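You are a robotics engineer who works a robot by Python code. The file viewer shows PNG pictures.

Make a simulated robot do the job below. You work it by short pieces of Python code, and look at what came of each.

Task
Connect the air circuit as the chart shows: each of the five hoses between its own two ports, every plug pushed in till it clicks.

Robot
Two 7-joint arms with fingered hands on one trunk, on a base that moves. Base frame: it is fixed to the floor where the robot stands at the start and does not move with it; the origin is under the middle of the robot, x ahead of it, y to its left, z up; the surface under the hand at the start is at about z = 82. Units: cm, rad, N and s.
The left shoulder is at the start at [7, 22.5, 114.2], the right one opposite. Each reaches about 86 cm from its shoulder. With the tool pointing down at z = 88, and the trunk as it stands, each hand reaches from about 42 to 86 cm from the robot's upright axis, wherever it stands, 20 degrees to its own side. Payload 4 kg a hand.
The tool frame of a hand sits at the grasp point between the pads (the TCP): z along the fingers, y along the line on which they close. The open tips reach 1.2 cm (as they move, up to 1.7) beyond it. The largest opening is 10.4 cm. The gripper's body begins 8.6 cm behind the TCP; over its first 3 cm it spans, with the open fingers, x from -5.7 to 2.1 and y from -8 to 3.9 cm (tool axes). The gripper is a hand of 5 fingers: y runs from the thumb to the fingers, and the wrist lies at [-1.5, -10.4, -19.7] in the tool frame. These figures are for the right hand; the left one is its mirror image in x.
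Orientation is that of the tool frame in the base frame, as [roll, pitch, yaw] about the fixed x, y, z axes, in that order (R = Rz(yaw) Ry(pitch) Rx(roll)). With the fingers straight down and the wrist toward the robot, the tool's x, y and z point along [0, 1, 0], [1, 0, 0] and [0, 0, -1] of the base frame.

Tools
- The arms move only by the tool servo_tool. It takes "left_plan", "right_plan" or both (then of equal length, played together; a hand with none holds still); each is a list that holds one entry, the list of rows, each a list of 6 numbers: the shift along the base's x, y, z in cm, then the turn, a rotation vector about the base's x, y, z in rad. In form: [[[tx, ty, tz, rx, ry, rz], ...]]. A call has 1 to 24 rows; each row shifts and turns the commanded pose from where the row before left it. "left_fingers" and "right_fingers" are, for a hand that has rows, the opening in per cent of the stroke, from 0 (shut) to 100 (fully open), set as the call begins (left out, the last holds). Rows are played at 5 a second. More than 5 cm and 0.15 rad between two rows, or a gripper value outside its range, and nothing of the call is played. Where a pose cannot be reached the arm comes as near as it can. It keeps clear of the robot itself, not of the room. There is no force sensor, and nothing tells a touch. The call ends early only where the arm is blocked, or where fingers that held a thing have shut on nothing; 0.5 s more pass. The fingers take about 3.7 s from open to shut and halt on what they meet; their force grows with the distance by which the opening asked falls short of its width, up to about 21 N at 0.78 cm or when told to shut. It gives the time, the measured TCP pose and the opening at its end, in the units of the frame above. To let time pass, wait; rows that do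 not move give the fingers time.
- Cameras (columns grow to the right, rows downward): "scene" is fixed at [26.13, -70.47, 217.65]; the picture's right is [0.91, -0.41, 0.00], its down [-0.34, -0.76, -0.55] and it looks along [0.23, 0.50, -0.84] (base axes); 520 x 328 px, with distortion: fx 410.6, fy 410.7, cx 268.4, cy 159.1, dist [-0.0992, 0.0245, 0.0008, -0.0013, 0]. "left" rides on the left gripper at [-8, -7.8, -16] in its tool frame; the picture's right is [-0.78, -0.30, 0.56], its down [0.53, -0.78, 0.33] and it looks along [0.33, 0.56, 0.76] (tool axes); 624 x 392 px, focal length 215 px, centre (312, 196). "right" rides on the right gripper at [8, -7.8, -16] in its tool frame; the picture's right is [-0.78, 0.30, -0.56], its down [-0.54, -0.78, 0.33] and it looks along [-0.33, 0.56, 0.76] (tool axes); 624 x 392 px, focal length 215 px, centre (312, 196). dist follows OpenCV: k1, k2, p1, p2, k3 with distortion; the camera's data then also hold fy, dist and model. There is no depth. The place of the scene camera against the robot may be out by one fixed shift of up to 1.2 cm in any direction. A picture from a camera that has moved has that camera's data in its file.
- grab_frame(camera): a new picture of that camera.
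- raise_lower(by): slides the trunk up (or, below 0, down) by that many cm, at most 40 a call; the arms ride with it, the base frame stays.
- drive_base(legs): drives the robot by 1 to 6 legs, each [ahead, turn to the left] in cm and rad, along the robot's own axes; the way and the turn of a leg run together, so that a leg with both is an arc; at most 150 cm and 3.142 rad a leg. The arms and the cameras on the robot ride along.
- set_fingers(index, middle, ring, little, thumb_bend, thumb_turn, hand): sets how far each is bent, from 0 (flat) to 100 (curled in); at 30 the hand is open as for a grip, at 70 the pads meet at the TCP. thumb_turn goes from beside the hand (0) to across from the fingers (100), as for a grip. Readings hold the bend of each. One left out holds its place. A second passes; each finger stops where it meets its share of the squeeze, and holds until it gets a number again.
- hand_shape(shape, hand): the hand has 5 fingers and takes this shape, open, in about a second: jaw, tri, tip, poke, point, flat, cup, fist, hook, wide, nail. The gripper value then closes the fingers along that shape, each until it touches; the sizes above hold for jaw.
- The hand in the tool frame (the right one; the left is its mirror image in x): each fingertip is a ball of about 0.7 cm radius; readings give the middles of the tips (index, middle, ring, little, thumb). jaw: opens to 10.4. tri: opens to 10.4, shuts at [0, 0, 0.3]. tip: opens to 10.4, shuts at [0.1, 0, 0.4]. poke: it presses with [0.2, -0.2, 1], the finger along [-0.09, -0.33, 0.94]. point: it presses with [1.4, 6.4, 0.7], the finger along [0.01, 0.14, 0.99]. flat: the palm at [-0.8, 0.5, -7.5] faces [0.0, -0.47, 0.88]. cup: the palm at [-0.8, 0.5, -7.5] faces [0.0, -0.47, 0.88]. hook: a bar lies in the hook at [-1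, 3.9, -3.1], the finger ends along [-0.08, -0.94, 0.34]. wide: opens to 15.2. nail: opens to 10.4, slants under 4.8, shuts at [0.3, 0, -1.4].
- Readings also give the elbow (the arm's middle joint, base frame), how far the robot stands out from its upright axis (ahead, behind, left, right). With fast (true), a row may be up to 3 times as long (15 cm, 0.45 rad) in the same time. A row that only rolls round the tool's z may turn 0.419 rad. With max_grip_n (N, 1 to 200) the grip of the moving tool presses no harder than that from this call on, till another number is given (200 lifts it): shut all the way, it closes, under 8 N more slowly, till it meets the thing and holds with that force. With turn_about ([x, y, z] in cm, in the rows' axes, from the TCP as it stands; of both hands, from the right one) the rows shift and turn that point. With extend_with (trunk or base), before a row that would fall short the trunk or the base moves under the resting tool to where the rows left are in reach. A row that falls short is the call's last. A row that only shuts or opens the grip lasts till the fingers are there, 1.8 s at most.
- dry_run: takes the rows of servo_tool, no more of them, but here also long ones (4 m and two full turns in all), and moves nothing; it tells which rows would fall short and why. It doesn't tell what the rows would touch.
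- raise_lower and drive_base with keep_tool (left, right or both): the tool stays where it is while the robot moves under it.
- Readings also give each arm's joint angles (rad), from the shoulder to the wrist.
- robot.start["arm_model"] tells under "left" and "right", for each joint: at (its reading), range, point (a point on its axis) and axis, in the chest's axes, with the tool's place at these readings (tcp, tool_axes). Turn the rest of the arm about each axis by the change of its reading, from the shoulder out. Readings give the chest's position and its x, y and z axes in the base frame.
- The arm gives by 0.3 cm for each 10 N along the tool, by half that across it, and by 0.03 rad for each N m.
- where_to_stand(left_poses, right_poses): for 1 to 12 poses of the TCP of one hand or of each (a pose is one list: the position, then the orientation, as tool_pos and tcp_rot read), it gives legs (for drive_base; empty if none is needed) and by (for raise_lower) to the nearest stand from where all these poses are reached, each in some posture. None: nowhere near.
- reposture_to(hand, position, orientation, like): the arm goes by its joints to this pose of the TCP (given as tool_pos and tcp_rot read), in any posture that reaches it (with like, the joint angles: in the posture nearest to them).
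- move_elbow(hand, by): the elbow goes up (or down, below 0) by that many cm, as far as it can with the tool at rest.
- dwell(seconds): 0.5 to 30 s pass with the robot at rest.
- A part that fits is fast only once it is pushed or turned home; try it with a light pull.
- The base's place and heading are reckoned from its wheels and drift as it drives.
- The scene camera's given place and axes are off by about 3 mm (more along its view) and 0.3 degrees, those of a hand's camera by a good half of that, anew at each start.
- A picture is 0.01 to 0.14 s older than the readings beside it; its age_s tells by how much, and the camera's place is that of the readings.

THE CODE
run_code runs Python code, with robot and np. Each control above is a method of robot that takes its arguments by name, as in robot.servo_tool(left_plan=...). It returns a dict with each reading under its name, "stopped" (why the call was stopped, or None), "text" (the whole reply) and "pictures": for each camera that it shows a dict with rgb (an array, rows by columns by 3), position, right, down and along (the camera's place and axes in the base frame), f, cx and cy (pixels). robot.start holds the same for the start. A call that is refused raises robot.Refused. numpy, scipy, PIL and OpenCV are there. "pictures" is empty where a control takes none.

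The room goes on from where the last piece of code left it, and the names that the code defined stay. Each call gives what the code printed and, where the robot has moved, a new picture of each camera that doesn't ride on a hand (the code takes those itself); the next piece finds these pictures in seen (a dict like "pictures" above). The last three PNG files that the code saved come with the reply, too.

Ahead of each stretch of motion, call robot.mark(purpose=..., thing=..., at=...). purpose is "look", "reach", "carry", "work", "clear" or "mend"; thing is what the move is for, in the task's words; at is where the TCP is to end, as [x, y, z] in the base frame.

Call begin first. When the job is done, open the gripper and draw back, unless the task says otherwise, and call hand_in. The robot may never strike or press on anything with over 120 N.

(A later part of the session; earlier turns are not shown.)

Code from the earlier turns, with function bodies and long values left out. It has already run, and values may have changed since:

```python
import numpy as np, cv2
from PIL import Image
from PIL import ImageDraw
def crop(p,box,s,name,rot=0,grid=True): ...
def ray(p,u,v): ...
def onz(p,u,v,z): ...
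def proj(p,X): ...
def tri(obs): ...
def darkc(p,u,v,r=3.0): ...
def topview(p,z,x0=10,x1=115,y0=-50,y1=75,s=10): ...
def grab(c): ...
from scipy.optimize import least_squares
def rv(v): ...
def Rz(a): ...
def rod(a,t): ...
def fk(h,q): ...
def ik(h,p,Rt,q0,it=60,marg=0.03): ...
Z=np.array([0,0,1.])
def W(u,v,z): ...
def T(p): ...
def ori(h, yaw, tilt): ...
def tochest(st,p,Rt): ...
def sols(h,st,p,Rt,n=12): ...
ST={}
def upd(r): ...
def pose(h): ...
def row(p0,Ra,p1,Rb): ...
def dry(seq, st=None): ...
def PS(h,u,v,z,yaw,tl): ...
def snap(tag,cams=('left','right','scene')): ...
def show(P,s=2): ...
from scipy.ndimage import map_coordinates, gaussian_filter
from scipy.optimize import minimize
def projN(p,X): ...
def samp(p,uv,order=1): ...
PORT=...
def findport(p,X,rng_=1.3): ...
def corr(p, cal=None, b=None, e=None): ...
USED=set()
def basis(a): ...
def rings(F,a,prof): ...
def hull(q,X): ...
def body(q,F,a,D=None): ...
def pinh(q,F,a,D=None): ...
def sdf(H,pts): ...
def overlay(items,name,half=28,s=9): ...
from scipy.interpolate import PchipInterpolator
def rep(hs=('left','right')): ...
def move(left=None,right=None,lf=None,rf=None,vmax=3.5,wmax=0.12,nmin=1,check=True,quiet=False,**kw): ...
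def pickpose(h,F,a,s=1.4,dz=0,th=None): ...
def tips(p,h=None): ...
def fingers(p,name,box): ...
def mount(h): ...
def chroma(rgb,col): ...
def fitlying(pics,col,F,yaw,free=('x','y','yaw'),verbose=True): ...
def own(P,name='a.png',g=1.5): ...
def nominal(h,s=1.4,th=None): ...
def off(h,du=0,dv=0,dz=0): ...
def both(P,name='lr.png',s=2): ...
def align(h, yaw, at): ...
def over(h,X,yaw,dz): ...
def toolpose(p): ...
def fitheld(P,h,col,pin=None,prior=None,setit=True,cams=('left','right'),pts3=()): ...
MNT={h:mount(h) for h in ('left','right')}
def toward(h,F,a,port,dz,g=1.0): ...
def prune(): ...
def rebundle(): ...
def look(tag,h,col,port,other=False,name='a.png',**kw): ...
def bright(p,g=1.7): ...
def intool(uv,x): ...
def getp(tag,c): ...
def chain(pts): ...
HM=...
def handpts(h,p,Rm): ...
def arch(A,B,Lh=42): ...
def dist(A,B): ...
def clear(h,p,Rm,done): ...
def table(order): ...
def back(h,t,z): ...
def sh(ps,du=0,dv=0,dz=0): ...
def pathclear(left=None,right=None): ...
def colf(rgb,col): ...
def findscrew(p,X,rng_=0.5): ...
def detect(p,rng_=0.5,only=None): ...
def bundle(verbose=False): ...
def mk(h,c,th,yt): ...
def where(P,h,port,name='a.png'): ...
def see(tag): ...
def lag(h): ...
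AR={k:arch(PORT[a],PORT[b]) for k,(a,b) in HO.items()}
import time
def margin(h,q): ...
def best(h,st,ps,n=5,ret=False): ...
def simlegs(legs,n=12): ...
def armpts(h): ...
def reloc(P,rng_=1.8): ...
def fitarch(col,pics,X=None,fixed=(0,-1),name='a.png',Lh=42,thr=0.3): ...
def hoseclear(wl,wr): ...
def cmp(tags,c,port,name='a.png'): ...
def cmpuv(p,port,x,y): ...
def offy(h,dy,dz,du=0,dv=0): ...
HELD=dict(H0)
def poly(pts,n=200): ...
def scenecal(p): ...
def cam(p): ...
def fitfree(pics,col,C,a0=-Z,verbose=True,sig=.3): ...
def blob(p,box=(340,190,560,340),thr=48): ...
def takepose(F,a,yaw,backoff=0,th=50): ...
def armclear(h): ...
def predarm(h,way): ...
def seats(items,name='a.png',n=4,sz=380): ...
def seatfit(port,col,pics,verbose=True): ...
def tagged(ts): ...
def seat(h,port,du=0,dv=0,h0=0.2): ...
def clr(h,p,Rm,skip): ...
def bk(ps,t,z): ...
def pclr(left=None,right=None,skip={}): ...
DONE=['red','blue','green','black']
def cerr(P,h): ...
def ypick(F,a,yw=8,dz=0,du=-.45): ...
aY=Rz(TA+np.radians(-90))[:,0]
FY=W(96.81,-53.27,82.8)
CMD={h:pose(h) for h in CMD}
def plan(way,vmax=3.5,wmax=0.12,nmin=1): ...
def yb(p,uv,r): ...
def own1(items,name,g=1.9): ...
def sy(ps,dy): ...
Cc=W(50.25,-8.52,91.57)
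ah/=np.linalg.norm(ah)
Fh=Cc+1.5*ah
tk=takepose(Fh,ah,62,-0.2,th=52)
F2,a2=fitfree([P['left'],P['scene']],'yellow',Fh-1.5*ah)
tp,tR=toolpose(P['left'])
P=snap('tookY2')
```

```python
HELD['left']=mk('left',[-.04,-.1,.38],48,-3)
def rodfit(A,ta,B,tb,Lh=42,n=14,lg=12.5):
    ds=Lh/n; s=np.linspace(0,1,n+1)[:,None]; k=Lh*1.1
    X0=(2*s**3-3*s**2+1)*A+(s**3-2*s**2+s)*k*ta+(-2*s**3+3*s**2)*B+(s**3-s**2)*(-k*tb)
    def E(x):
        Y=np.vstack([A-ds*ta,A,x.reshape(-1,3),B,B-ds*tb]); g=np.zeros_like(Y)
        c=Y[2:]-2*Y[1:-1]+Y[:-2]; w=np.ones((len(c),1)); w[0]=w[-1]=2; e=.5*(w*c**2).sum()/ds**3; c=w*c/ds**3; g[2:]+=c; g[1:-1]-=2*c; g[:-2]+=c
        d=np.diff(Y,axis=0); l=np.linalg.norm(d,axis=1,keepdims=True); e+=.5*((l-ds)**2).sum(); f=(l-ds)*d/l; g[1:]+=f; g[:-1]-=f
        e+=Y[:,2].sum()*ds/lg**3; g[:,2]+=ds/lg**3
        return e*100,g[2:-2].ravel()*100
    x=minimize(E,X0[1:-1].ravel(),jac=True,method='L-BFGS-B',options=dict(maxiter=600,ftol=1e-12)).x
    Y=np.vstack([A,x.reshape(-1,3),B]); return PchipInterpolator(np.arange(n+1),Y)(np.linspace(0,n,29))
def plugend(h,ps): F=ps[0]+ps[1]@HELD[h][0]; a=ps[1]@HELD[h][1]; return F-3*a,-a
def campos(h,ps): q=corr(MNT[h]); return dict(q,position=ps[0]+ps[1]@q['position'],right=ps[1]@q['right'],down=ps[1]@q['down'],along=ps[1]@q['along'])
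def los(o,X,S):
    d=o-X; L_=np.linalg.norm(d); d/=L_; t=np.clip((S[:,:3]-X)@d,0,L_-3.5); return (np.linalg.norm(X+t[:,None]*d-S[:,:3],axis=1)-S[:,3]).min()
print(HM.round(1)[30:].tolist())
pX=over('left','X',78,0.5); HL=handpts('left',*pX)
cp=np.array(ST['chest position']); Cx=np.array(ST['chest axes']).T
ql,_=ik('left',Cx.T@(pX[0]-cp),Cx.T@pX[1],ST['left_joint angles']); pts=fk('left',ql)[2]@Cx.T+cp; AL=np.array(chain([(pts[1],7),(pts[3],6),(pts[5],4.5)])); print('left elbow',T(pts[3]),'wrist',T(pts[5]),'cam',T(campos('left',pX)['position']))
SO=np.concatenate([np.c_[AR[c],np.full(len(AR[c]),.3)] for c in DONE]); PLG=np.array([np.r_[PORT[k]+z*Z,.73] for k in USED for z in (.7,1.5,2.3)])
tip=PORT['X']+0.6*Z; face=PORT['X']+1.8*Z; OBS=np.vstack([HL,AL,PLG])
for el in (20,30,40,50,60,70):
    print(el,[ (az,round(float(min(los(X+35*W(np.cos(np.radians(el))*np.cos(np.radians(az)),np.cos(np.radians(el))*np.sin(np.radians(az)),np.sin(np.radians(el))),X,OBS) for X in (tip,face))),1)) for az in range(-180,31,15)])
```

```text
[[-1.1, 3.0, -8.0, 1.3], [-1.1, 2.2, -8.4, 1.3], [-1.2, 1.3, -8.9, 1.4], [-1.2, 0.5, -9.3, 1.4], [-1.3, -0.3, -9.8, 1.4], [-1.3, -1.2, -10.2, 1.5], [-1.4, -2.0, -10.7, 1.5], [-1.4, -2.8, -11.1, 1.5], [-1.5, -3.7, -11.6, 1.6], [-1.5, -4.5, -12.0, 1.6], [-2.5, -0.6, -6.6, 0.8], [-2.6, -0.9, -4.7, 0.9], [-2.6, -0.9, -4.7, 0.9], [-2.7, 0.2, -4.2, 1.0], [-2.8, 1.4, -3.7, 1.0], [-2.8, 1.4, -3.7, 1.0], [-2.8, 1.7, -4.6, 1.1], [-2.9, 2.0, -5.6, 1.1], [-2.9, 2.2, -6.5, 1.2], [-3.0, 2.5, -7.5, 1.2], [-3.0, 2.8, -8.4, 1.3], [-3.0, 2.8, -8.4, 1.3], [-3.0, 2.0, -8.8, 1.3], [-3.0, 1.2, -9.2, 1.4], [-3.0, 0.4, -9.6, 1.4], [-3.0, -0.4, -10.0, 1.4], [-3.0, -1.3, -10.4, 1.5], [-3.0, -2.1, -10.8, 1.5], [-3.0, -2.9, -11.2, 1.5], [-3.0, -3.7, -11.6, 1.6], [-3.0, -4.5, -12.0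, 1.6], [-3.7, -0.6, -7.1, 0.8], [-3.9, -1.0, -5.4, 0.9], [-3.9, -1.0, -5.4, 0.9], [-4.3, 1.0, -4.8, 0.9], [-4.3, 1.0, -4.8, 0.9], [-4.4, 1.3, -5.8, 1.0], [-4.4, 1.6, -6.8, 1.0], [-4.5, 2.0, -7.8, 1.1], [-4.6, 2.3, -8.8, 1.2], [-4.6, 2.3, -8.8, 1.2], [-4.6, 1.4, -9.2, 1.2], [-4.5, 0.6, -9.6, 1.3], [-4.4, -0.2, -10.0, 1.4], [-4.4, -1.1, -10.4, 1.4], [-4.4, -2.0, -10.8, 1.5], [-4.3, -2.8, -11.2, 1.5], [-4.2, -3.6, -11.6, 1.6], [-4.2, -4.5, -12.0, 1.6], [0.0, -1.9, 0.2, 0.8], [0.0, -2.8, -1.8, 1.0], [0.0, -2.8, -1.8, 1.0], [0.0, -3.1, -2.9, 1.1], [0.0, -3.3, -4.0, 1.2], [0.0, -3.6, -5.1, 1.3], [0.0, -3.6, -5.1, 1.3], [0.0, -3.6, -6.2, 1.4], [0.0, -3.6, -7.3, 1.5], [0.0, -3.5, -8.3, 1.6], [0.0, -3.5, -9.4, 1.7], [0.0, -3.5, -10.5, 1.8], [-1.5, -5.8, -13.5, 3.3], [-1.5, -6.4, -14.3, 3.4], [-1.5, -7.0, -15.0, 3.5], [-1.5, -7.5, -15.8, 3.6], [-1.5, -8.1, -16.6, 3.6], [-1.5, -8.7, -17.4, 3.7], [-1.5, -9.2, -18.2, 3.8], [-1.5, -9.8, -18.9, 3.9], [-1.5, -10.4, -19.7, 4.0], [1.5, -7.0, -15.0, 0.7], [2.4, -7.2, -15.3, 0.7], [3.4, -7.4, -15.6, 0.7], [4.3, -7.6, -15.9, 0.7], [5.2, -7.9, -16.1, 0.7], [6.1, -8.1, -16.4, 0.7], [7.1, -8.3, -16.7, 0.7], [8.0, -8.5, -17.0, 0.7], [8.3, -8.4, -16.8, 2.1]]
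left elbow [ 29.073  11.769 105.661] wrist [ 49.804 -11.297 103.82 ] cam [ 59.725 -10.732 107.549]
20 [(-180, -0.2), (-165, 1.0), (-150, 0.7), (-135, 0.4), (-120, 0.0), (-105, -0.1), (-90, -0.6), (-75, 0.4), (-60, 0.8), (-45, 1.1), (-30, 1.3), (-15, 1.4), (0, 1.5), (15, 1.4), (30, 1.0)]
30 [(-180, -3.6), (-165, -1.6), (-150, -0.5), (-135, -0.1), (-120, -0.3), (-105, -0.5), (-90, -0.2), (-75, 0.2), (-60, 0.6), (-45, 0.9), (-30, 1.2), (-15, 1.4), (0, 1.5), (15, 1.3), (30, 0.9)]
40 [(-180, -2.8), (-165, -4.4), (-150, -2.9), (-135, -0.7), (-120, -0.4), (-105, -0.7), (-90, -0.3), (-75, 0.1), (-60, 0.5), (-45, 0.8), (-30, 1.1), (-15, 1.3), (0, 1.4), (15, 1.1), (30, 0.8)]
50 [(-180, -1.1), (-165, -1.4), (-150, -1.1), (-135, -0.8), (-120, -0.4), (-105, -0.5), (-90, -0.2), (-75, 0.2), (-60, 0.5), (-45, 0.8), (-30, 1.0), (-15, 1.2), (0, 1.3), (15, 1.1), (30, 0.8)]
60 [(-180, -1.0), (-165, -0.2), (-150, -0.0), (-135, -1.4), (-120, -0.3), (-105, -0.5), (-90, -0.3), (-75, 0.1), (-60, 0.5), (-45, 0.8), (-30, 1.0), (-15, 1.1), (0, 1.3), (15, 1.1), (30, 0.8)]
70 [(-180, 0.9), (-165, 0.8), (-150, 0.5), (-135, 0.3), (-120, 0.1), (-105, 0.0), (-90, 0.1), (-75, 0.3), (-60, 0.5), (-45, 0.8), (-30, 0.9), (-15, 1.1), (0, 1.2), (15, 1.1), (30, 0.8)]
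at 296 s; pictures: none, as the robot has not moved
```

```python
t0=time.time(); cand=[]
for u in range(54,78,3):
  for v in range(-22,6,3):
    for z in range(106,126,3):
      for yw in (-20,-5,10,25,40,55,70):
        for tl in (-40,-20,0,15,30,45):
            ps=PS('right',u,v,z,yw,tl); o=ps[0]+ps[1]@np.array([8,-7.8,-16]); d=np.linalg.norm(o-face)
            if d>43: continue
            l=los(o,face,OBS)
            if l<0.6: continue
            q=campos('right',ps); uv=projN(q,face)
            if (face-o)@q['along']<5 or not(25<uv[0]<600 and 25<uv[1]<367): continue
            HR=handpts('right',*ps)
            if los(o,face,HR[:-9])<.6: continue
            hh=dist(HR[::2],np.vstack([HL[::2],AL[::3]]))
            if hh<4: continue
            s_=dist(HR[::2],SO)
            if s_<2.5: continue
            cand.append(((face-o)@q['along'],d,u,v,z,yw,tl,l,hh,s_))
  if time.time()-t0>100: print('cut',u); break
cand.sort(); print(len(cand),time.time()-t0)
qr=np.array(ST['right_joint angles']); n=0
for c in cand:
    ps=PS('right',*c[2:7]); q,e=ik('right',Cx.T@(ps[0]-cp),Cx.T@ps[1],qr,it=25,marg=.1)
    if e>2e-3: continue
    Y=rodfit(*plugend('left',pX),*plugend('right',ps)); Yr=np.c_[Y,np.full(len(Y),.3)]; o=campos('right',ps)['position']
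    kap=np.linalg.norm(Y[4::2]-2*Y[2:-2:2]+Y[:-4:2],axis=1).max()/9
    if kap>.3: continue
    dv=T(o-face)
    print(np.round(c,1).tolist(),'az',round(np.degrees(np.arctan2(dv[1],dv[0]))),'el',round(np.degrees(np.arcsin(dv[2]/c[1]))),'hose: L',dist(Yr[3:],HL).round(1),'R',dist(Yr[:-3],handpts('right',*ps)).round(1),'soft',dist(Yr,SO).round(1),'Rmin',(1/kap).round(1),'los',los(o,face,Yr[2:]).round(1),'q6',q[5].round(2)); n+=1
    if n>30 or time.time()-t0>200: break
```

```text
2881 1.7815072536468506
[14.1, 23.9, 72.0, -13.0, 106.0, 10.0, 45.0, 0.9, 5.4, 3.1] az 131 el 73 hose: L 1.3 R 2.5 soft 1.3 Rmin 5.3 los 0.6 q6 -1.64
[14.8, 24.1, 75.0, -10.0, 106.0, 40.0, 45.0, 1.0, 5.6, 5.9] az 170 el 71 hose: L -0.2 R 2.4 soft 0.5 Rmin 5.2 los 1.0 q6 -1.32
[15.2, 24.3, 72.0, -13.0, 106.0, 25.0, 45.0, 0.7, 4.5, 2.6] az 163 el 70 hose: L 0.7 R 2.3 soft -0.1 Rmin 5.1 los 1.4 q6 -1.53
[15.7, 28.3, 69.0, -19.0, 109.0, 25.0, 45.0, 0.8, 4.9, 3.5] az -164 el 66 hose: L 1.9 R 2.7 soft 1.3 Rmin 6.1 los 2.3 q6 -1.61
[16.1, 27.3, 75.0, -16.0, 106.0, 25.0, 30.0, 0.8, 6.0, 4.9] az -156 el 82 hose: L 1.8 R 2.6 soft 0.3 Rmin 6.1 los 1.0 q6 -1.32
[16.1, 27.1, 72.0, -13.0, 109.0, 25.0, 45.0, 1.1, 5.7, 4.4] az 163 el 72 hose: L 1.0 R 2.5 soft 0.1 Rmin 5.5 los 1.2 q6 -1.55
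[16.1, 24.6, 75.0, -7.0, 106.0, 55.0, 45.0, 0.8, 5.1, 7.5] az -179 el 68 hose: L -1.1 R 2.5 soft 0.7 Rmin 5.0 los 0.9 q6 -1.13
[16.1, 27.1, 69.0, -13.0, 109.0, -5.0, 45.0, 0.8, 4.3, 3.8] az 115 el 72 hose: L 1.8 R 2.6 soft 0.2 Rmin 5.6 los 0.7 q6 -1.83
[16.4, 27.3, 75.0, -7.0, 109.0, 40.0, 45.0, 1.0, 9.1, 6.5] az 152 el 71 hose: L -0.3 R 2.7 soft 0.7 Rmin 5.6 los 0.2 q6 -1.33
[16.4, 27.6, 75.0, -7.0, 109.0, 25.0, 45.0, 0.7, 9.9, 4.4] az 124 el 69 hose: L 0.3 R 2.9 soft 1.3 Rmin 5.8 los 0.1 q6 -1.47
[16.5, 27.1, 75.0, -13.0, 106.0, 10.0, 30.0, 1.0, 8.6, 5.3] az 116 el 85 hose: L 1.7 R 2.8 soft 0.4 Rmin 6.0 los -0.0 q6 -1.47
[16.5, 27.6, 75.0, -13.0, 106.0, -5.0, 30.0, 0.8, 9.3, 5.8] az 73 el 79 hose: L 2.0 R 3.1 soft 0.1 Rmin 6.3 los 0.4 q6 -1.59
[16.7, 27.5, 75.0, -1.0, 109.0, 70.0, 45.0, 0.9, 7.4, 8.6] az 176 el 70 hose: L -0.7 R 2.8 soft -0.1 Rmin 5.7 los 0.1 q6 -0.93
[17.0, 27.5, 75.0, -4.0, 109.0, 55.0, 45.0, 0.7, 9.0, 8.0] az 165 el 69 hose: L -0.8 R 2.8 soft 0.6 Rmin 5.6 los 0.2 q6 -1.14
[17.0, 27.4, 75.0, -7.0, 109.0, 55.0, 45.0, 0.9, 6.7, 8.9] az -179 el 70 hose: L -0.7 R 2.6 soft 0.7 Rmin 5.4 los 1.1 q6 -1.15
[17.0, 28.3, 72.0, -16.0, 109.0, 40.0, 45.0, 0.7, 5.0, 4.1] az -159 el 66 hose: L 1.2 R 2.7 soft 2.3 Rmin 5.8 los 2.3 q6 -1.41
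[17.0, 27.6, 75.0, -10.0, 109.0, 55.0, 45.0, 0.8, 4.8, 7.2] az -162 el 69 hose: L -0.2 R 2.6 soft 1.4 Rmin 5.5 los 1.6 q6 -1.16
[17.0, 27.5, 72.0, -10.0, 109.0, 10.0, 45.0, 0.7, 7.0, 4.5] az 120 el 69 hose: L 1.0 R 2.8 soft 1.8 Rmin 5.6 los 0.2 q6 -1.66
[17.2, 27.2, 75.0, -13.0, 106.0, 25.0, 30.0, 1.0, 7.7, 5.0] az 171 el 83 hose: L 1.3 R 2.7 soft 0.0 Rmin 5.8 los 0.5 q6 -1.32
[17.3, 28.5, 75.0, -13.0, 106.0, -20.0, 30.0, 0.8, 10.2, 6.4] az 50 el 72 hose: L 2.2 R 3.3 soft 0.9 Rmin 6.7 los 1.2 q6 -1.7
[17.3, 28.4, 72.0, -19.0, 106.0, 25.0, 30.0, 0.6, 4.6, 3.8] az -147 el 72 hose: L 2.0 R 2.6 soft 1.1 Rmin 6.2 los 1.9 q6 -1.37
[17.3, 29.3, 66.0, -22.0, 106.0, 10.0, 30.0, 0.7, 5.3, 2.5] az -155 el 67 hose: L 2.3 R 2.8 soft 1.1 Rmin 6.5 los 2.3 q6 -1.61
[17.4, 27.5, 75.0, -4.0, 109.0, 70.0, 45.0, 0.8, 5.3, 9.7] az -168 el 69 hose: L -1.0 R 2.6 soft 1.2 Rmin 5.4 los 0.9 q6 -0.93
[17.5, 27.6, 72.0, -10.0, 109.0, 25.0, 45.0, 0.7, 6.2, 5.8] az 148 el 69 hose: L 0.4 R 2.6 soft -0.1 Rmin 5.4 los 0.9 q6 -1.54
[17.7, 28.0, 72.0, -13.0, 109.0, 40.0, 45.0, 0.9, 5.3, 4.2] az -173 el 67 hose: L 0.7 R 2.6 soft 2.4 Rmin 5.5 los 1.9 q6 -1.4
code148:30: RuntimeWarning: invalid value encountered in arcsin
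  print(np.round(c,1).tolist(),'az',round(np.degrees(np.arctan2(dv[1],dv[0]))),'el',round(np.degrees(np.arcsin(dv[2]/c[1]))),'hose: L',dist(Yr[3:],HL).round(1),'R',dist(Yr[:-3],handpts('right',*ps)).round(1),'soft',dist(Yr,SO).round(1),'Rmin',(1/kap).round(1),'los',los(o,face,Yr[2:]).round(1),'q6',q[5].round(2)); n+=1
Traceback (most recent call last):
  File "code148", line 30, in <module>
    print(np.round(c,1).tolist(),'az',round(np.degrees(np.arctan2(dv[1],dv[0]))),'el',round(np.degrees(np.arcsin(dv[2]/c[1]))),'hose: L',dist(Yr[3:],HL).round(1),'R',dist(Yr[:-3],handpts('right',*ps)).round(1),'soft',dist(Yr,SO).round(1),'Rmin',(1/kap).round(1),'los',los(o,face,Yr[2:]).round(1),'q6',q[5].round(2)); n+=1
                                                                                      ~~~~~^^^^^^^^^^^^^^^^^^^^^^^^^^^^^^^^^^^
ValueError: cannot convert float NaN to integer
at 296 s; pictures: none, as the robot has not moved
```

```python
def hosepath(wl,wr,step=2.5):
    way={h:l for h,l in (('left',wl),('right',wr)) if l is not None}; rows=plan(way,step,.1); cur=dict(CMD); out=[]
    for i in range(len(rows['right'])):
        for h,v in rows.items(): cur[h]=(cur[h][0]+v[i][:3],rv(v[i][3:])@cur[h][1])
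        A=plugend('left',cur['left']) if 'X' not in USED else (PORT['X']+3*Z,Z)
        B=plugend('right',cur['right']); Y=rodfit(*A,*B); Yr=np.c_[Y,np.full(len(Y),.3)]
        out.append([np.linalg.norm(A[0]-B[0]),dist(Yr[3:],handpts('left',*cur['left'])),dist(Yr[:-3],handpts('right',*cur['right'])),dist(Yr,SO),9/np.linalg.norm(Y[4::2]-2*Y[2:-2:2]+Y[:-4:2],axis=1).max()])
    for n_,r_ in zip(('chord','hose-L','hose-R','hose-soft','Rmin'),np.array(out).T): print(n_,r_.round(1).tolist())
    return Y
for c in ((69,-19,113,22,44),(70,-19,115,20,44),(71,-18,114,25,44),(69,-20,112,15,42),(68,-21,113,10,40)):
    ps=PS('right',*c); q=campos('right',ps); o=q['position']; dv=T(o-face); Y=rodfit(*plugend('left',pX),*plugend('right',ps)); Yr=np.c_[Y,np.full(len(Y),.3)]
    print(c,'uv',projN(q,face).round(),'depth',((face-o)@q['along']).round(1),'az',np.degrees(np.arctan2(dv[1],dv[0])).round(),'el',np.degrees(np.arcsin(dv[2]/np.linalg.norm(dv))).round(),'los',los(o,face,OBS).round(1),los(o,PORT['X'],OBS).round(1),los(o,face,Yr[2:]).round(1),'hoseL',dist(Yr[3:],HL).round(1),'soft',dist(Yr,SO).round(1),dry({'right':[ps]})[:30])
wl=[PS('left',56,-5.5,94,71,-40),over('left',PORT['X']+W(-3.5,0,0),77,3.0),over('left','X',78,1.8)]
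wr=[PS('right',62,-19,127,36,44),PS('right',67,-19,120,27,44),PS('right',70,-19,114.5,20,44)]
pclr(wl,wr,{'left':'X'}); Y=hosepath(wl,wr); print(dry({'left':wl,'right':wr})[:100]); predarm('right',wr); predarm('left',wl)
```

```text
(69, -19, 113, 22, 44) uv [ 3. 46.] depth 17.1 az -167.0 el 69.0 los 0.8 0.8 1.9 hoseL 2.1 soft 1.2 every row is in reach
right fi
(70, -19, 115, 20, 44) uv [-38.  49.] depth 16.6 az -167.0 el 73.0 los 0.8 0.8 1.5 hoseL 2.2 soft 1.4 every row is in reach
right fi
(71, -18, 114, 25, 44) uv [-19.  58.] depth 16.8 az -166.0 el 72.0 los 0.8 0.8 1.6 hoseL 2.1 soft 1.2 every row is in reach
right fi
(69, -20, 112, 15, 42) uv [-26.  47.] depth 15.7 az -166.0 el 72.0 los 0.8 0.8 1.7 hoseL 2.2 soft 1.0 every row is in reach
right fi
(68, -21, 113, 10, 40) uv [-41.  51.] depth 16.1 az -165.0 el 73.0 los 0.8 0.7 1.6 hoseL 2.4 soft 1.7 every row is in reach
right fi
left hard [6.9, 5.9, 5.2, 4.8, 4.7, 4.8, 4.4, 4.0, 3.5, 2.8, 2.4, 2.3] 
   soft [8.1, 6.4, 4.9, 3.6, 2.6, 1.7, 0.9, 0.8, 0.6, 0.9, 1.1, 1.2]
right hard [36.5, 35.1, 33.6, 32.0, 30.4, 28.6, 26.9, 25.1, 23.5, 21.9, 20.3, 19.5] 
   soft [21.0, 19.9, 18.8, 17.6, 16.3, 15.1, 13.6, 12.2, 10.9, 9.6, 8.6, 8.0]
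hand-hand [22.0, 20.2, 18.6, 17.2, 16.1, 15.0, 13.8, 12.7, 11.4, 10.2, 9.1, 8.5]
chord [38.2, 36.2, 34.5, 33.2, 31.9, 30.5, 29.0, 27.6, 26.2, 25.5]
hose-L [3.0, 2.8, 2.7, 2.6, 2.5, 2.4, 2.3, 2.2, 2.2, 2.1]
hose-R [4.0, 3.7, 3.5, 3.4, 3.3, 3.2, 3.1, 3.0, 2.9, 2.8]
hose-soft [8.4, 8.8, 7.1, 5.8, 5.0, 4.8, 5.0, 3.5, 2.0, 1.6]
Rmin [8.7, 12.0, 14.7, 12.7, 11.1, 9.8, 8.8, 8.1, 7.5, 7.2]
every row is in reach
left fingertips at the last pose, as now bent (base frame): [[63.2, 21.4, 92.0
right arm clearance [37.5 35.7 33.9 32.  30.2 28.4 26.5 24.7 22.9 21.1 19.2 18.4] elbow [ 56. -39. 142.] q [ 1.9   0.23 -2.04  1.72  1.03 -1.66  1.16]
left arm clearance [18.8 17.3 15.7 14.  12.3 10.5  8.5  6.7  4.8  3.8] elbow [ 29.  12. 106.] q [ 0.62  0.23 -1.22  1.58 -0.32 -1.57  2.48]
at 296 s; pictures: scene
```

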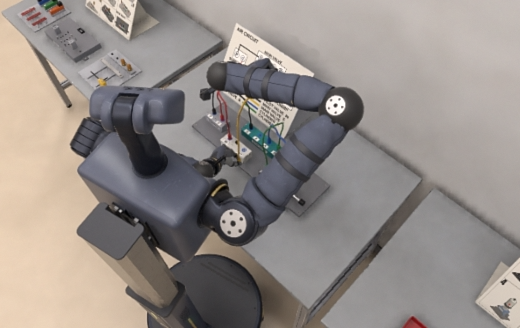

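```python
for c in ((69,-19,111,20,32),(68,-19,112,18,30),(69,-19,112,22,34)):
    ps=PS('right',*c); q=campos('right',ps); o=q['position']; dv=T(o-face); Y=rodfit(*plugend('left',pX),*plugend('right',ps)); Yr=np.c_[Y,np.full(len(Y),.3)]
    print(c,'uv',projN(q,face).round(),'depth',((face-o)@q['along']).round(1),'az',np.degrees(np.arctan2(dv[1],dv[0])).round(),'el',np.degrees(np.arcsin(dv[2]/np.linalg.norm(dv))).round(),'los',los(o,face,OBS).round(1),los(o,PORT['X'],OBS).round(1),los(o,face,Yr[2:]).round(1),'hoseL',dist(Yr[3:],HL).round(1),'soft',dist(Yr,SO).round(1))
for u in (54,57,60,63):
    o_=[]
    for v in (-6,-5,-4,-3):
        for y in (66,72,78,84):
            ps=over('left',W(u,v,87.26),y,3.3); o_.append((float(clr('left',*ps,'X')[1]),v,y))
    print(u,sorted(o_)[::-1][:6])
print(T(over('left',W(57,-4,87.26),78,3.3)[0]))
```

```text
(69, -19, 111, 20, 32) uv [ 57. 106.] depth 20.7 az -160.0 el 71.0 los 0.8 0.7 1.8 hoseL 2.1 soft 1.1
(68, -19, 112, 18, 30) uv [ 67. 116.] depth 22.4 az -161.0 el 71.0 los 0.8 0.7 1.8 hoseL 2.2 soft 1.2
(69, -19, 112, 22, 34) uv [52. 97.] depth 20.8 az -160.0 el 70.0 los 0.8 0.7 1.8 hoseL 2.1 soft 1.4
54 [(6.0, -6, 84), (5.7, -6, 78), (5.4, -6, 72), (5.3, -5, 84), (5.1, -6, 66), (4.9, -5, 78)]
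57 [(4.9, -6, 84), (4.5, -6, 78), (4.1, -6, 72), (3.9, -5, 84), (3.7, -6, 66), (3.6, -5, 78)]
60 [(4.4, -6, 84), (3.7, -6, 78), (3.4, -5, 84), (3.0, -6, 72), (2.7, -5, 78), (2.4, -4, 84)]
63 [(3.1, -6, 78), (2.6, -5, 84), (2.5, -6, 84), (2.5, -6, 72), (2.3, -5, 78), (2.1, -4, 84)]
[56.74  -3.857 93.521]
at 296 s; pictures: none, as the robot has not moved
```

```python
wl=[over('left',W(57,-5.8,87.26),77,3.4),over('left',W(63,-4.5,87.26),81,3.2),over('left','X',80,1.8)]
wr=[PS('right',62,-19,127,36,41),PS('right',66,-19,119.5,27,36),PS('right',68.5,-19,113,20,31)]
pclr(wl,wr,{'left':'X'}); Y=hosepath(wl,wr)
robot.mark(purpose="carry",thing="yellow hose plug to port X",at=wl[-1][0].round(1).tolist())
move(left=wl,right=wr,vmax=2.4,wmax=.09)
P=see('nearX'); both(P); crop(bright(P['right'],1.4),(10,60,130,170),8,'a.png'); own(P,'b.png')
```

```text
left hard [6.9, 5.7, 5.0, 4.8, 4.7, 5.0, 4.7, 4.6, 4.1, 3.4, 2.9, 2.5, 2.3] 
   soft [8.2, 6.6, 5.4, 4.5, 3.7, 3.2, 2.6, 2.3, 2.1, 1.8, 1.8, 1.6, 1.3]
right hard [36.6, 35.3, 33.9, 32.6, 31.1, 29.6, 28.0, 26.4, 25.0, 23.5, 22.1, 20.8, 20.1] 
   soft [21.1, 20.2, 19.1, 18.0, 16.8, 15.4, 13.9, 12.3, 10.8, 9.4, 8.1, 6.8, 6.3]
hand-hand [22.2, 20.7, 19.1, 17.7, 16.3, 14.8, 13.3, 11.7, 10.4, 9.4, 8.5, 7.8, 7.5]
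chord [38.4, 36.9, 35.3, 34.0, 32.4, 30.6, 28.9, 27.3, 26.0, 24.9, 24.4]
hose-L [3.1, 2.9, 2.8, 2.6, 2.5, 2.4, 2.3, 2.3, 2.2, 2.2, 2.2]
hose-R [4.1, 3.8, 3.7, 3.5, 3.4, 3.3, 3.2, 3.1, 3.1, 3.0, 3.0]
hose-soft [8.2, 8.7, 7.8, 6.8, 6.1, 5.5, 5.4, 4.8, 3.5, 2.3, 1.8]
Rmin [8.2, 10.3, 12.9, 13.9, 12.0, 10.4, 9.2, 8.3, 7.8, 7.4, 7.2]
rows 11 t 298.9 chest z 132.03
left T [66.13 -3.39 91.91] err [ 0.02 -0.02 -0.12] rot err [2. 3. 6.] w 0.78 tips [-0.11, 1.17, 0.39] [-0.11, -1.21, 0.31] q [0.61, 0.2, -1.21, 1.55, -0.34, -1.6, 2.48] elb [ 29.  11. 106.]
right T [ 68.56 -18.94 112.93] err [ 0.06  0.06 -0.07] rot err [-9. -5.  3.] w 0.56 tips [0.2, 1.2, 0.49] [0.21, -1.19, 0.3] q [1.87, 0.36, -1.96, 1.83, 1.01, -1.57, 1.25] elb [ 56. -44. 141.]
marks seen [2, 1]
at 299 s; pictures: scene, lr.png, a.png, b.png
```

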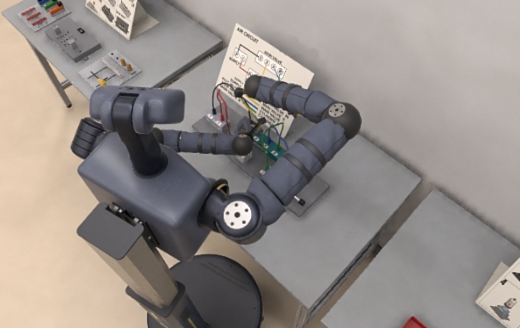

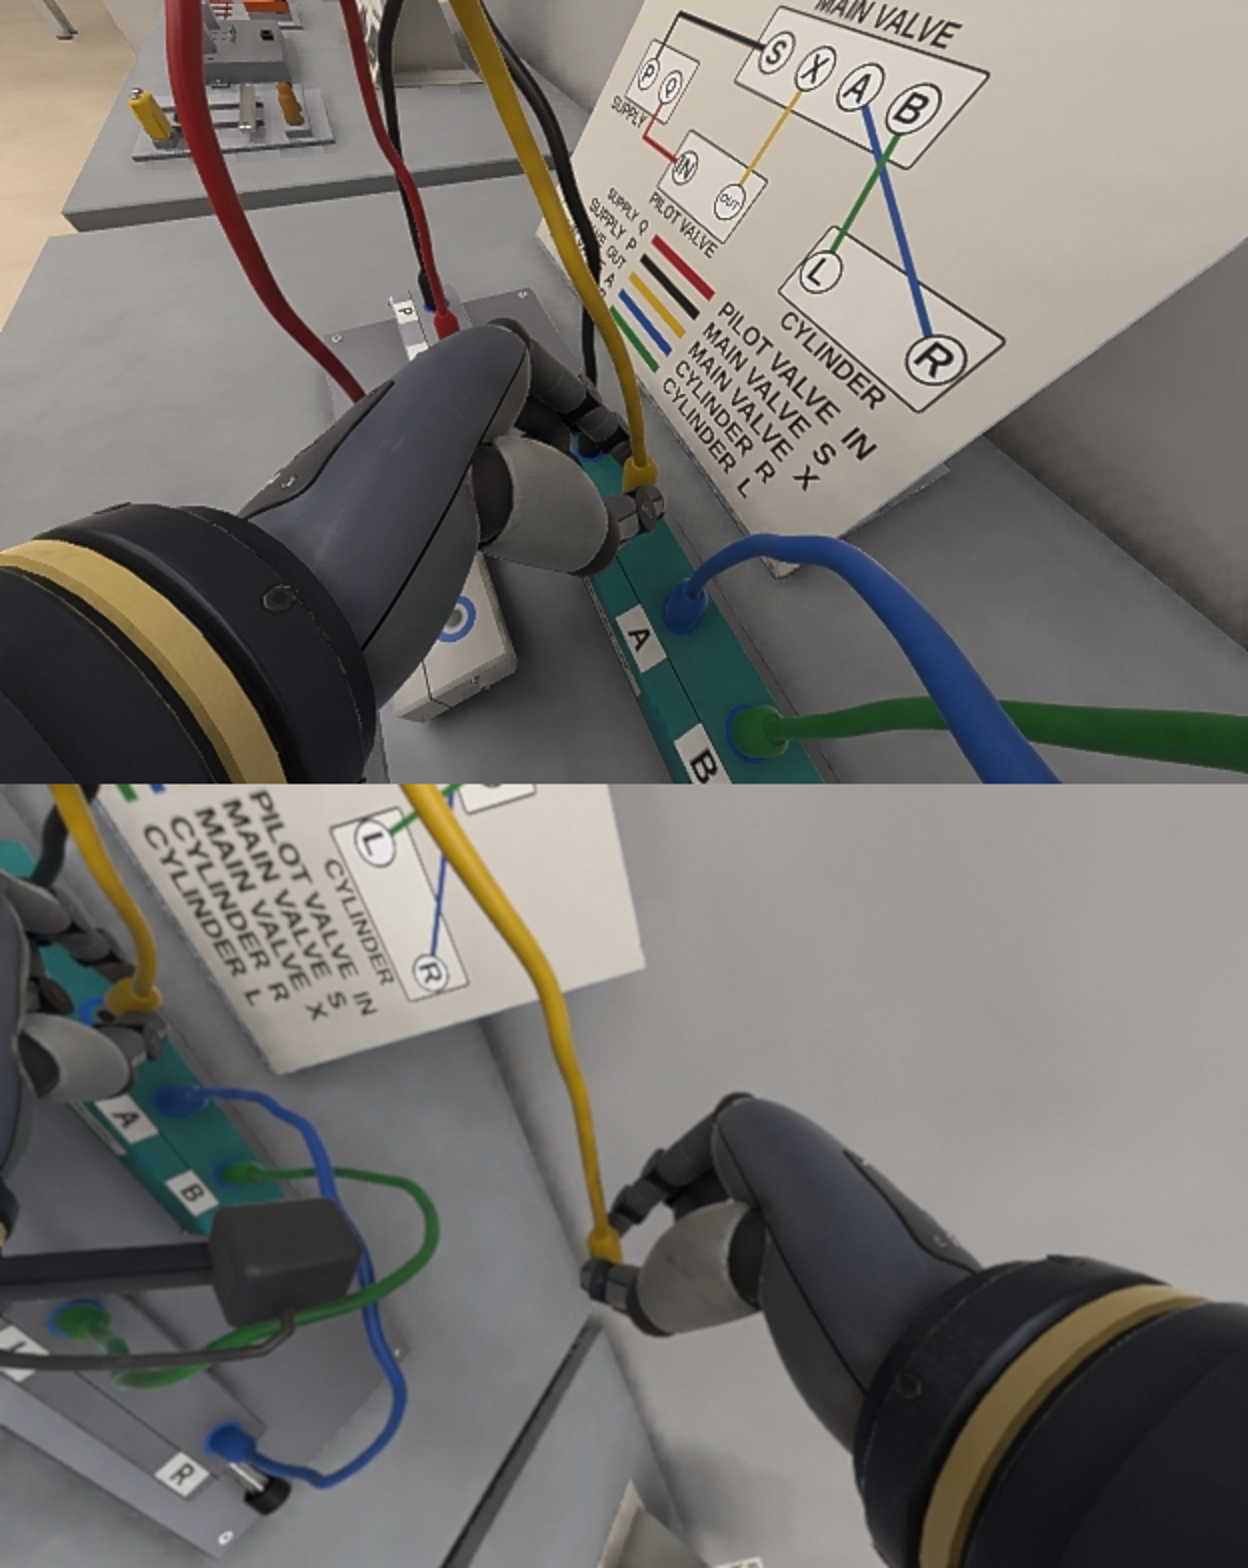

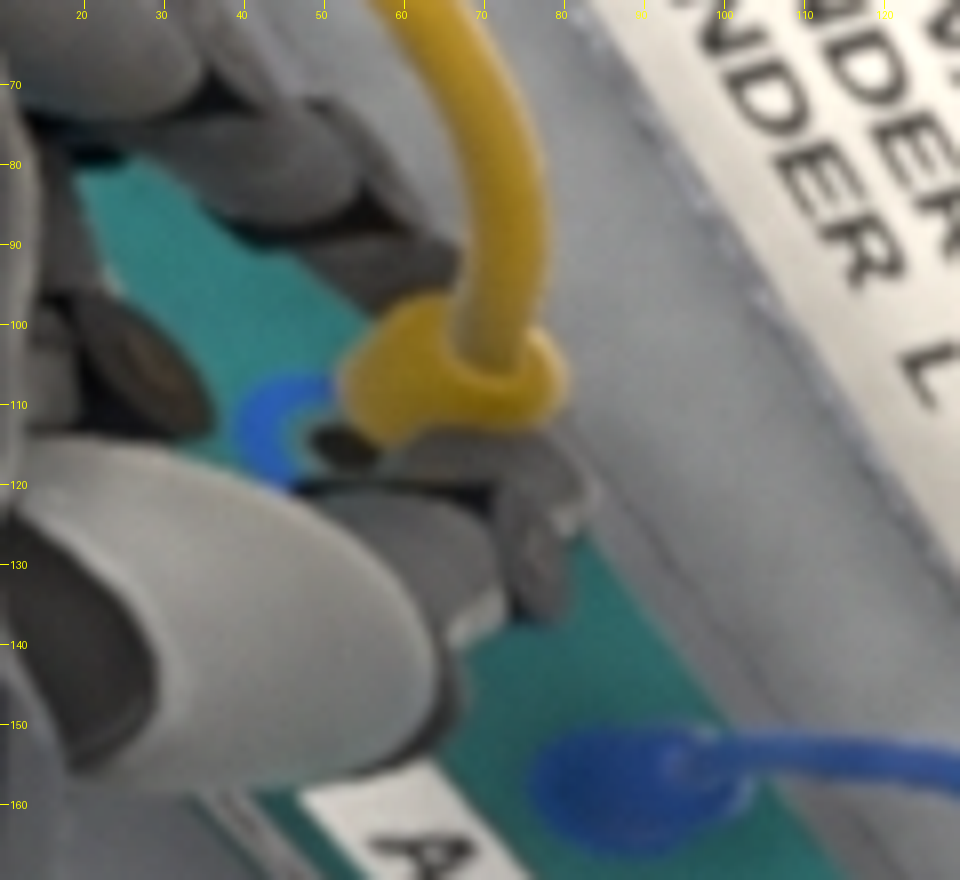

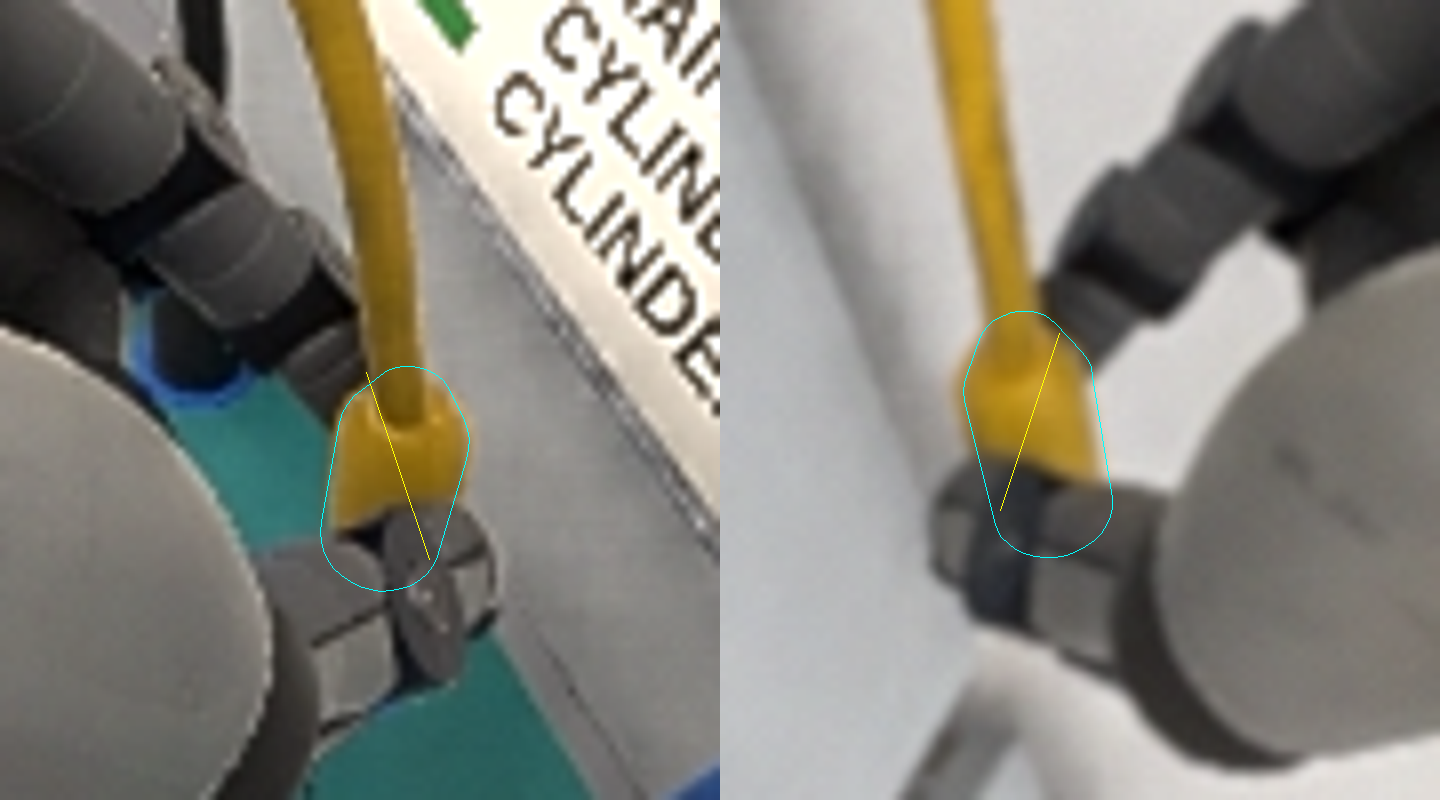

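```python
print(P['left']['obs'],P['right']['obs'])
seats([(P['left'],k) for k in ('S','A','B','OUT')]+[(P['right'],k) for k in ('X','A','B','L')],'b.png')
```

```text
{'s1': array([260.812, 146.841]), 's2': array([167.91 , 168.638])} {'s4': array([112.568, 376.264])}
at 299 s; pictures: b.png
```

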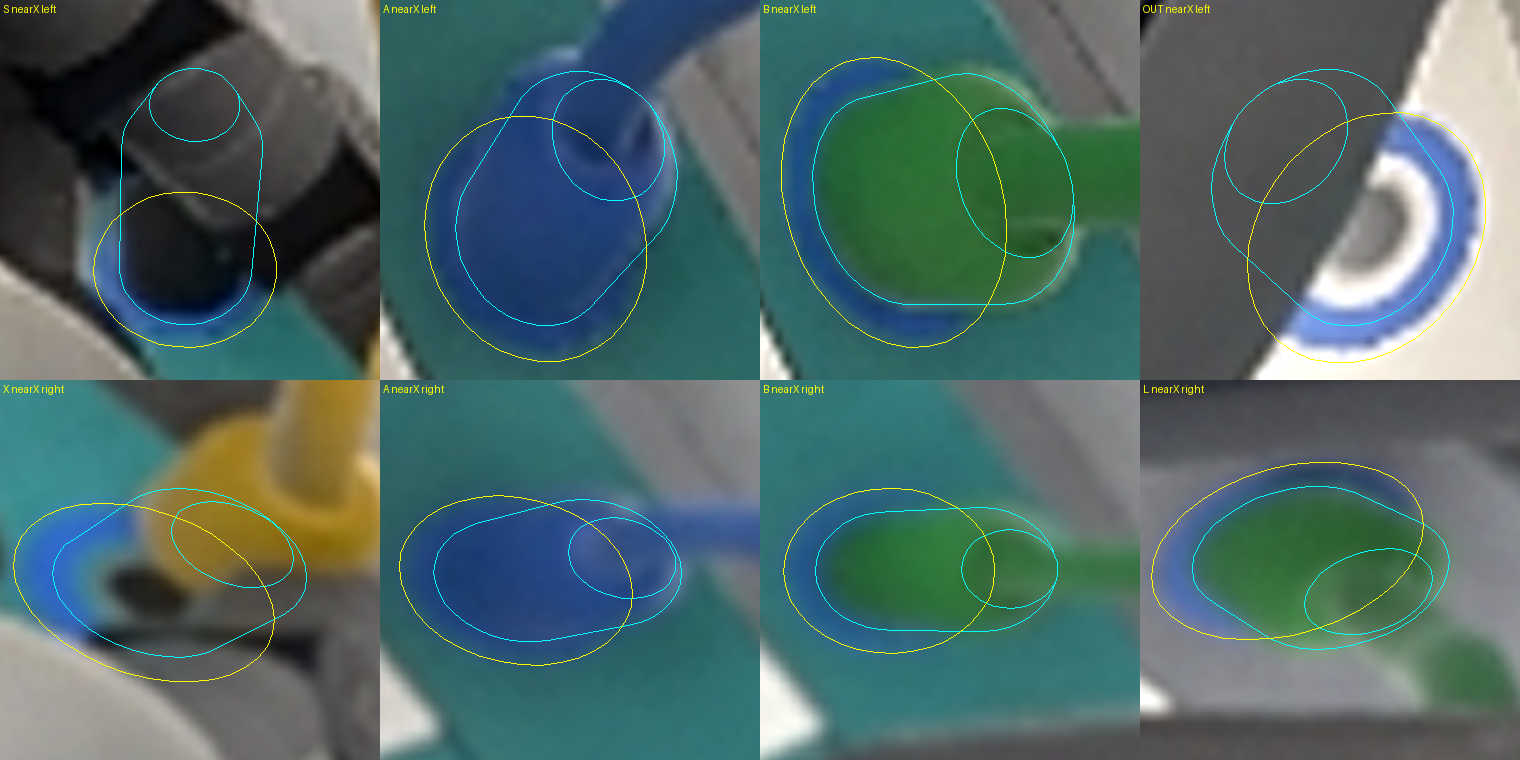

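```python
def ringfit(p,k,r0=0.97):
    q=cam(p); X=PORT[k]; dv=X-q['position']
    if dv@q['along']<5 or np.linalg.norm(dv)>42: return None
    th=np.linspace(0,2*np.pi,48,endpoint=False); E_=np.c_[np.cos(th),np.sin(th),0*th]; rs=np.linspace(.75,1.3,23)
    uv=projN(q,X+rs[None,:,None]*E_[:,None])
    if uv.min()<1 or uv[...,0].max()>622 or uv[...,1].max()>390: return None
    s=samp(q,uv); b=s[...,2]-s[...,1]; ok=(b[:,1:6].max(1)>25)&(b[:,-3:].mean(1)<12)&(s[:,-3:,1].mean(1)>55)
    if k in USED: ok&=sdf(body(q,X,-Z),uv[:,6])>1.0
    if ok.sum()<5: return None
    med=np.median(s[ok,-2],0); ok&=np.abs(s[:,-2]-med).max(1)<18
    if ok.sum()<14: return None
    rr=[]
    for bb in b[ok]:
        j0=bb[:7].argmax(); m=(bb[j0]+bb[-3:].mean())/2; j=j0+np.argmax(bb[j0:]<m); rr.append(rs[j-1]+(bb[j-1]-m)/(bb[j-1]-bb[j])*(rs[1]-rs[0]))
    o=least_squares(lambda c:np.r_[(E_[ok,:2]@c[:2]+r0+c[2]-rr)/.04,c[2]/.008],[0,0,0],loss='soft_l1')
    return projN(q,X+[o.x[0],o.x[1],0]),T([o.x[0],o.x[1],0])[:2].round(2),round(o.x[2],3),ok.sum()
def see2(tag,P=None):
    P=P or snap(tag)
    for c in ('left','right'):
        detect(P[c])
        for k in ('S','X','A','B','IN','OUT','L'):
            if k in P[c]['obs']: continue
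            f=ringfit(P[c],k)
            if f: P[c]['obs'][k]=f[0]; print(c,k,f[1:],end='; ')
    rebundle(); print('\nkept',[list(P[c]['obs']) for c in ('left','right')]); return P
P=see2('nearX',P); print({k:T(PORT[k]).round(2) for k in ('X','OUT')})
F,a=fitheld(P,'left','yellow',setit=False); print('tip-port',T(F+1.2*a-PORT['X']).round(2))
overlay([(bright(P[c],1.4),F,a,[PORT['X']]) for c in ('left','right')],'a.png')
```

```text
left A (array([0.01, 0.04]), np.float64(-0.001), np.int64(23)); left B (array([0.  , 0.02]), np.float64(-0.0), np.int64(27)); left OUT (array([-0.03,  0.06]), np.float64(-0.004), np.int64(23)); right A (array([0.01, 0.  ]), np.float64(0.003), np.int64(29)); right B (array([-0.05,  0.01]), np.float64(0.002), np.int64(15)); right L (array([0.01, 0.04]), np.float64(0.002), np.int64(16)); 
kept [['s1', 's2', 'A', 'B', 'OUT'], ['s4', 'A', 'B', 'L']]
{'X': array([66.36, -3.51, 87.27]), 'OUT': array([57.05, -4.17, 87.26])}
left in tool: centre [-0.06 -0.09  0.48] theta 52.0 ytilt -7.5 | tip [66.52 -3.71 89.16] lean deg [ 3.  -5.1] off [ 0.06 -0.33] rms 0.06
tip-port [ 0.15 -0.21  1.89]
at 299 s; pictures: a.png
```

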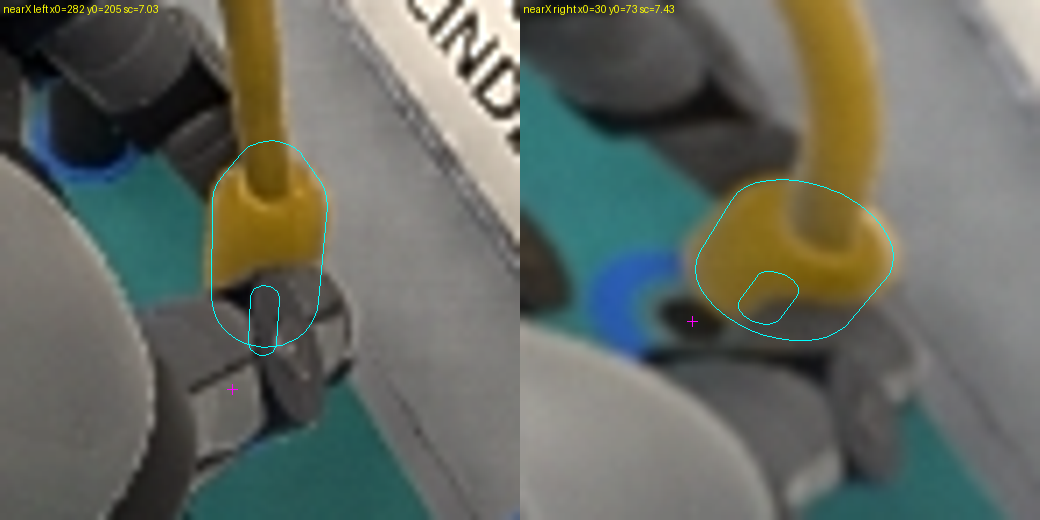

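```python
def edges(p,c,R_=24):
    # sub-pixel outline of the yellow blob round c, by rays
    cf=colf(p['rgb'],'yellow'); out=[]
    for t in np.radians(np.arange(0,360,6)):
        rs=np.arange(0,R_,.1); pts=c+rs[:,None]*[np.cos(t),np.sin(t)]; g=map_coordinates(cf,[pts[:,1],pts[:,0]],order=3)
        j=np.argmax(g<.33*g[:20].mean())
        if j<25: continue
        hi=g[max(0,j-30):j].max(); lo=g[j:j+25].min(); m=(hi+lo)/2; j0=max(0,j-30)+g[max(0,j-30):j].argmax(); jj=j0+np.argmax(g[j0:]<m); out.append(np.r_[pts[jj],np.degrees(t)])
    return np.array(out)
def showedges(items,name):
    out=Image.new('RGB',(760*len(items),760))
    for i,(p,E_,F,a) in enumerate(items):
        q=cam(p); c=projN(q,F-1.5*a); x0,y0=int(c[0])-19,int(c[1])-19; im=Image.fromarray(bright(p,1.6)['rgb']).crop((x0,y0,x0+38,y0+38)).resize((760,760),Image.BICUBIC); d=ImageDraw.Draw(im)
        tf=lambda H:[tuple(v) for v in (np.vstack([H,H[:1]])-[x0,y0]+.5)*20]
        d.line(tf(body(q,F,a)),fill=(0,255,255)); d.line(tf(projN(q,rings(F,a,[(3,.3)]))),fill=(0,255,255)); d.line(tf(pinh(q,F,a)),fill=(0,255,255))
        for x,y,t in E_:
            X_,Y_=(x-x0+.5)*20,(y-y0+.5)*20; d.ellipse([X_-2,Y_-2,X_+2,Y_+2],fill=(255,0,255))
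            if round(t)%30==0: d.text((X_+4,Y_-4),str(round(t)),fill=(255,255,255))
        d.text((3,3),f'{x0} {y0}',fill=(255,255,255)); out.paste(im,(760*i,0))
    out.save(name)
EG={c:edges(P[c],projN(cam(P[c]),F-1.7*a)) for c in ('left','right')}
showedges([(P[c],EG[c],F,a) for c in ('left','right')],'a.png')
pt=getp('takeY2','left'); Ft_,at_=fitfree([pt,getp('takeY2','scene')],'yellow',W(50.34,-8.56,91.8)); ph=getp('hoverYellow','right')
showedges([(pt,edges(pt,projN(cam(pt),Ft_-1.7*at_)),Ft_,at_),(ph,edges(ph,projN(cam(ph),FY-1.7*aY)),W(96.81,-53.3,82.77),aY)],'b.png')
```

```text
centre [50.33 -8.57 91.93] lean [ 2.  -0.2] off [ 0.05 -0.13] rms 0.1
at 299 s; pictures: a.png, b.png
```

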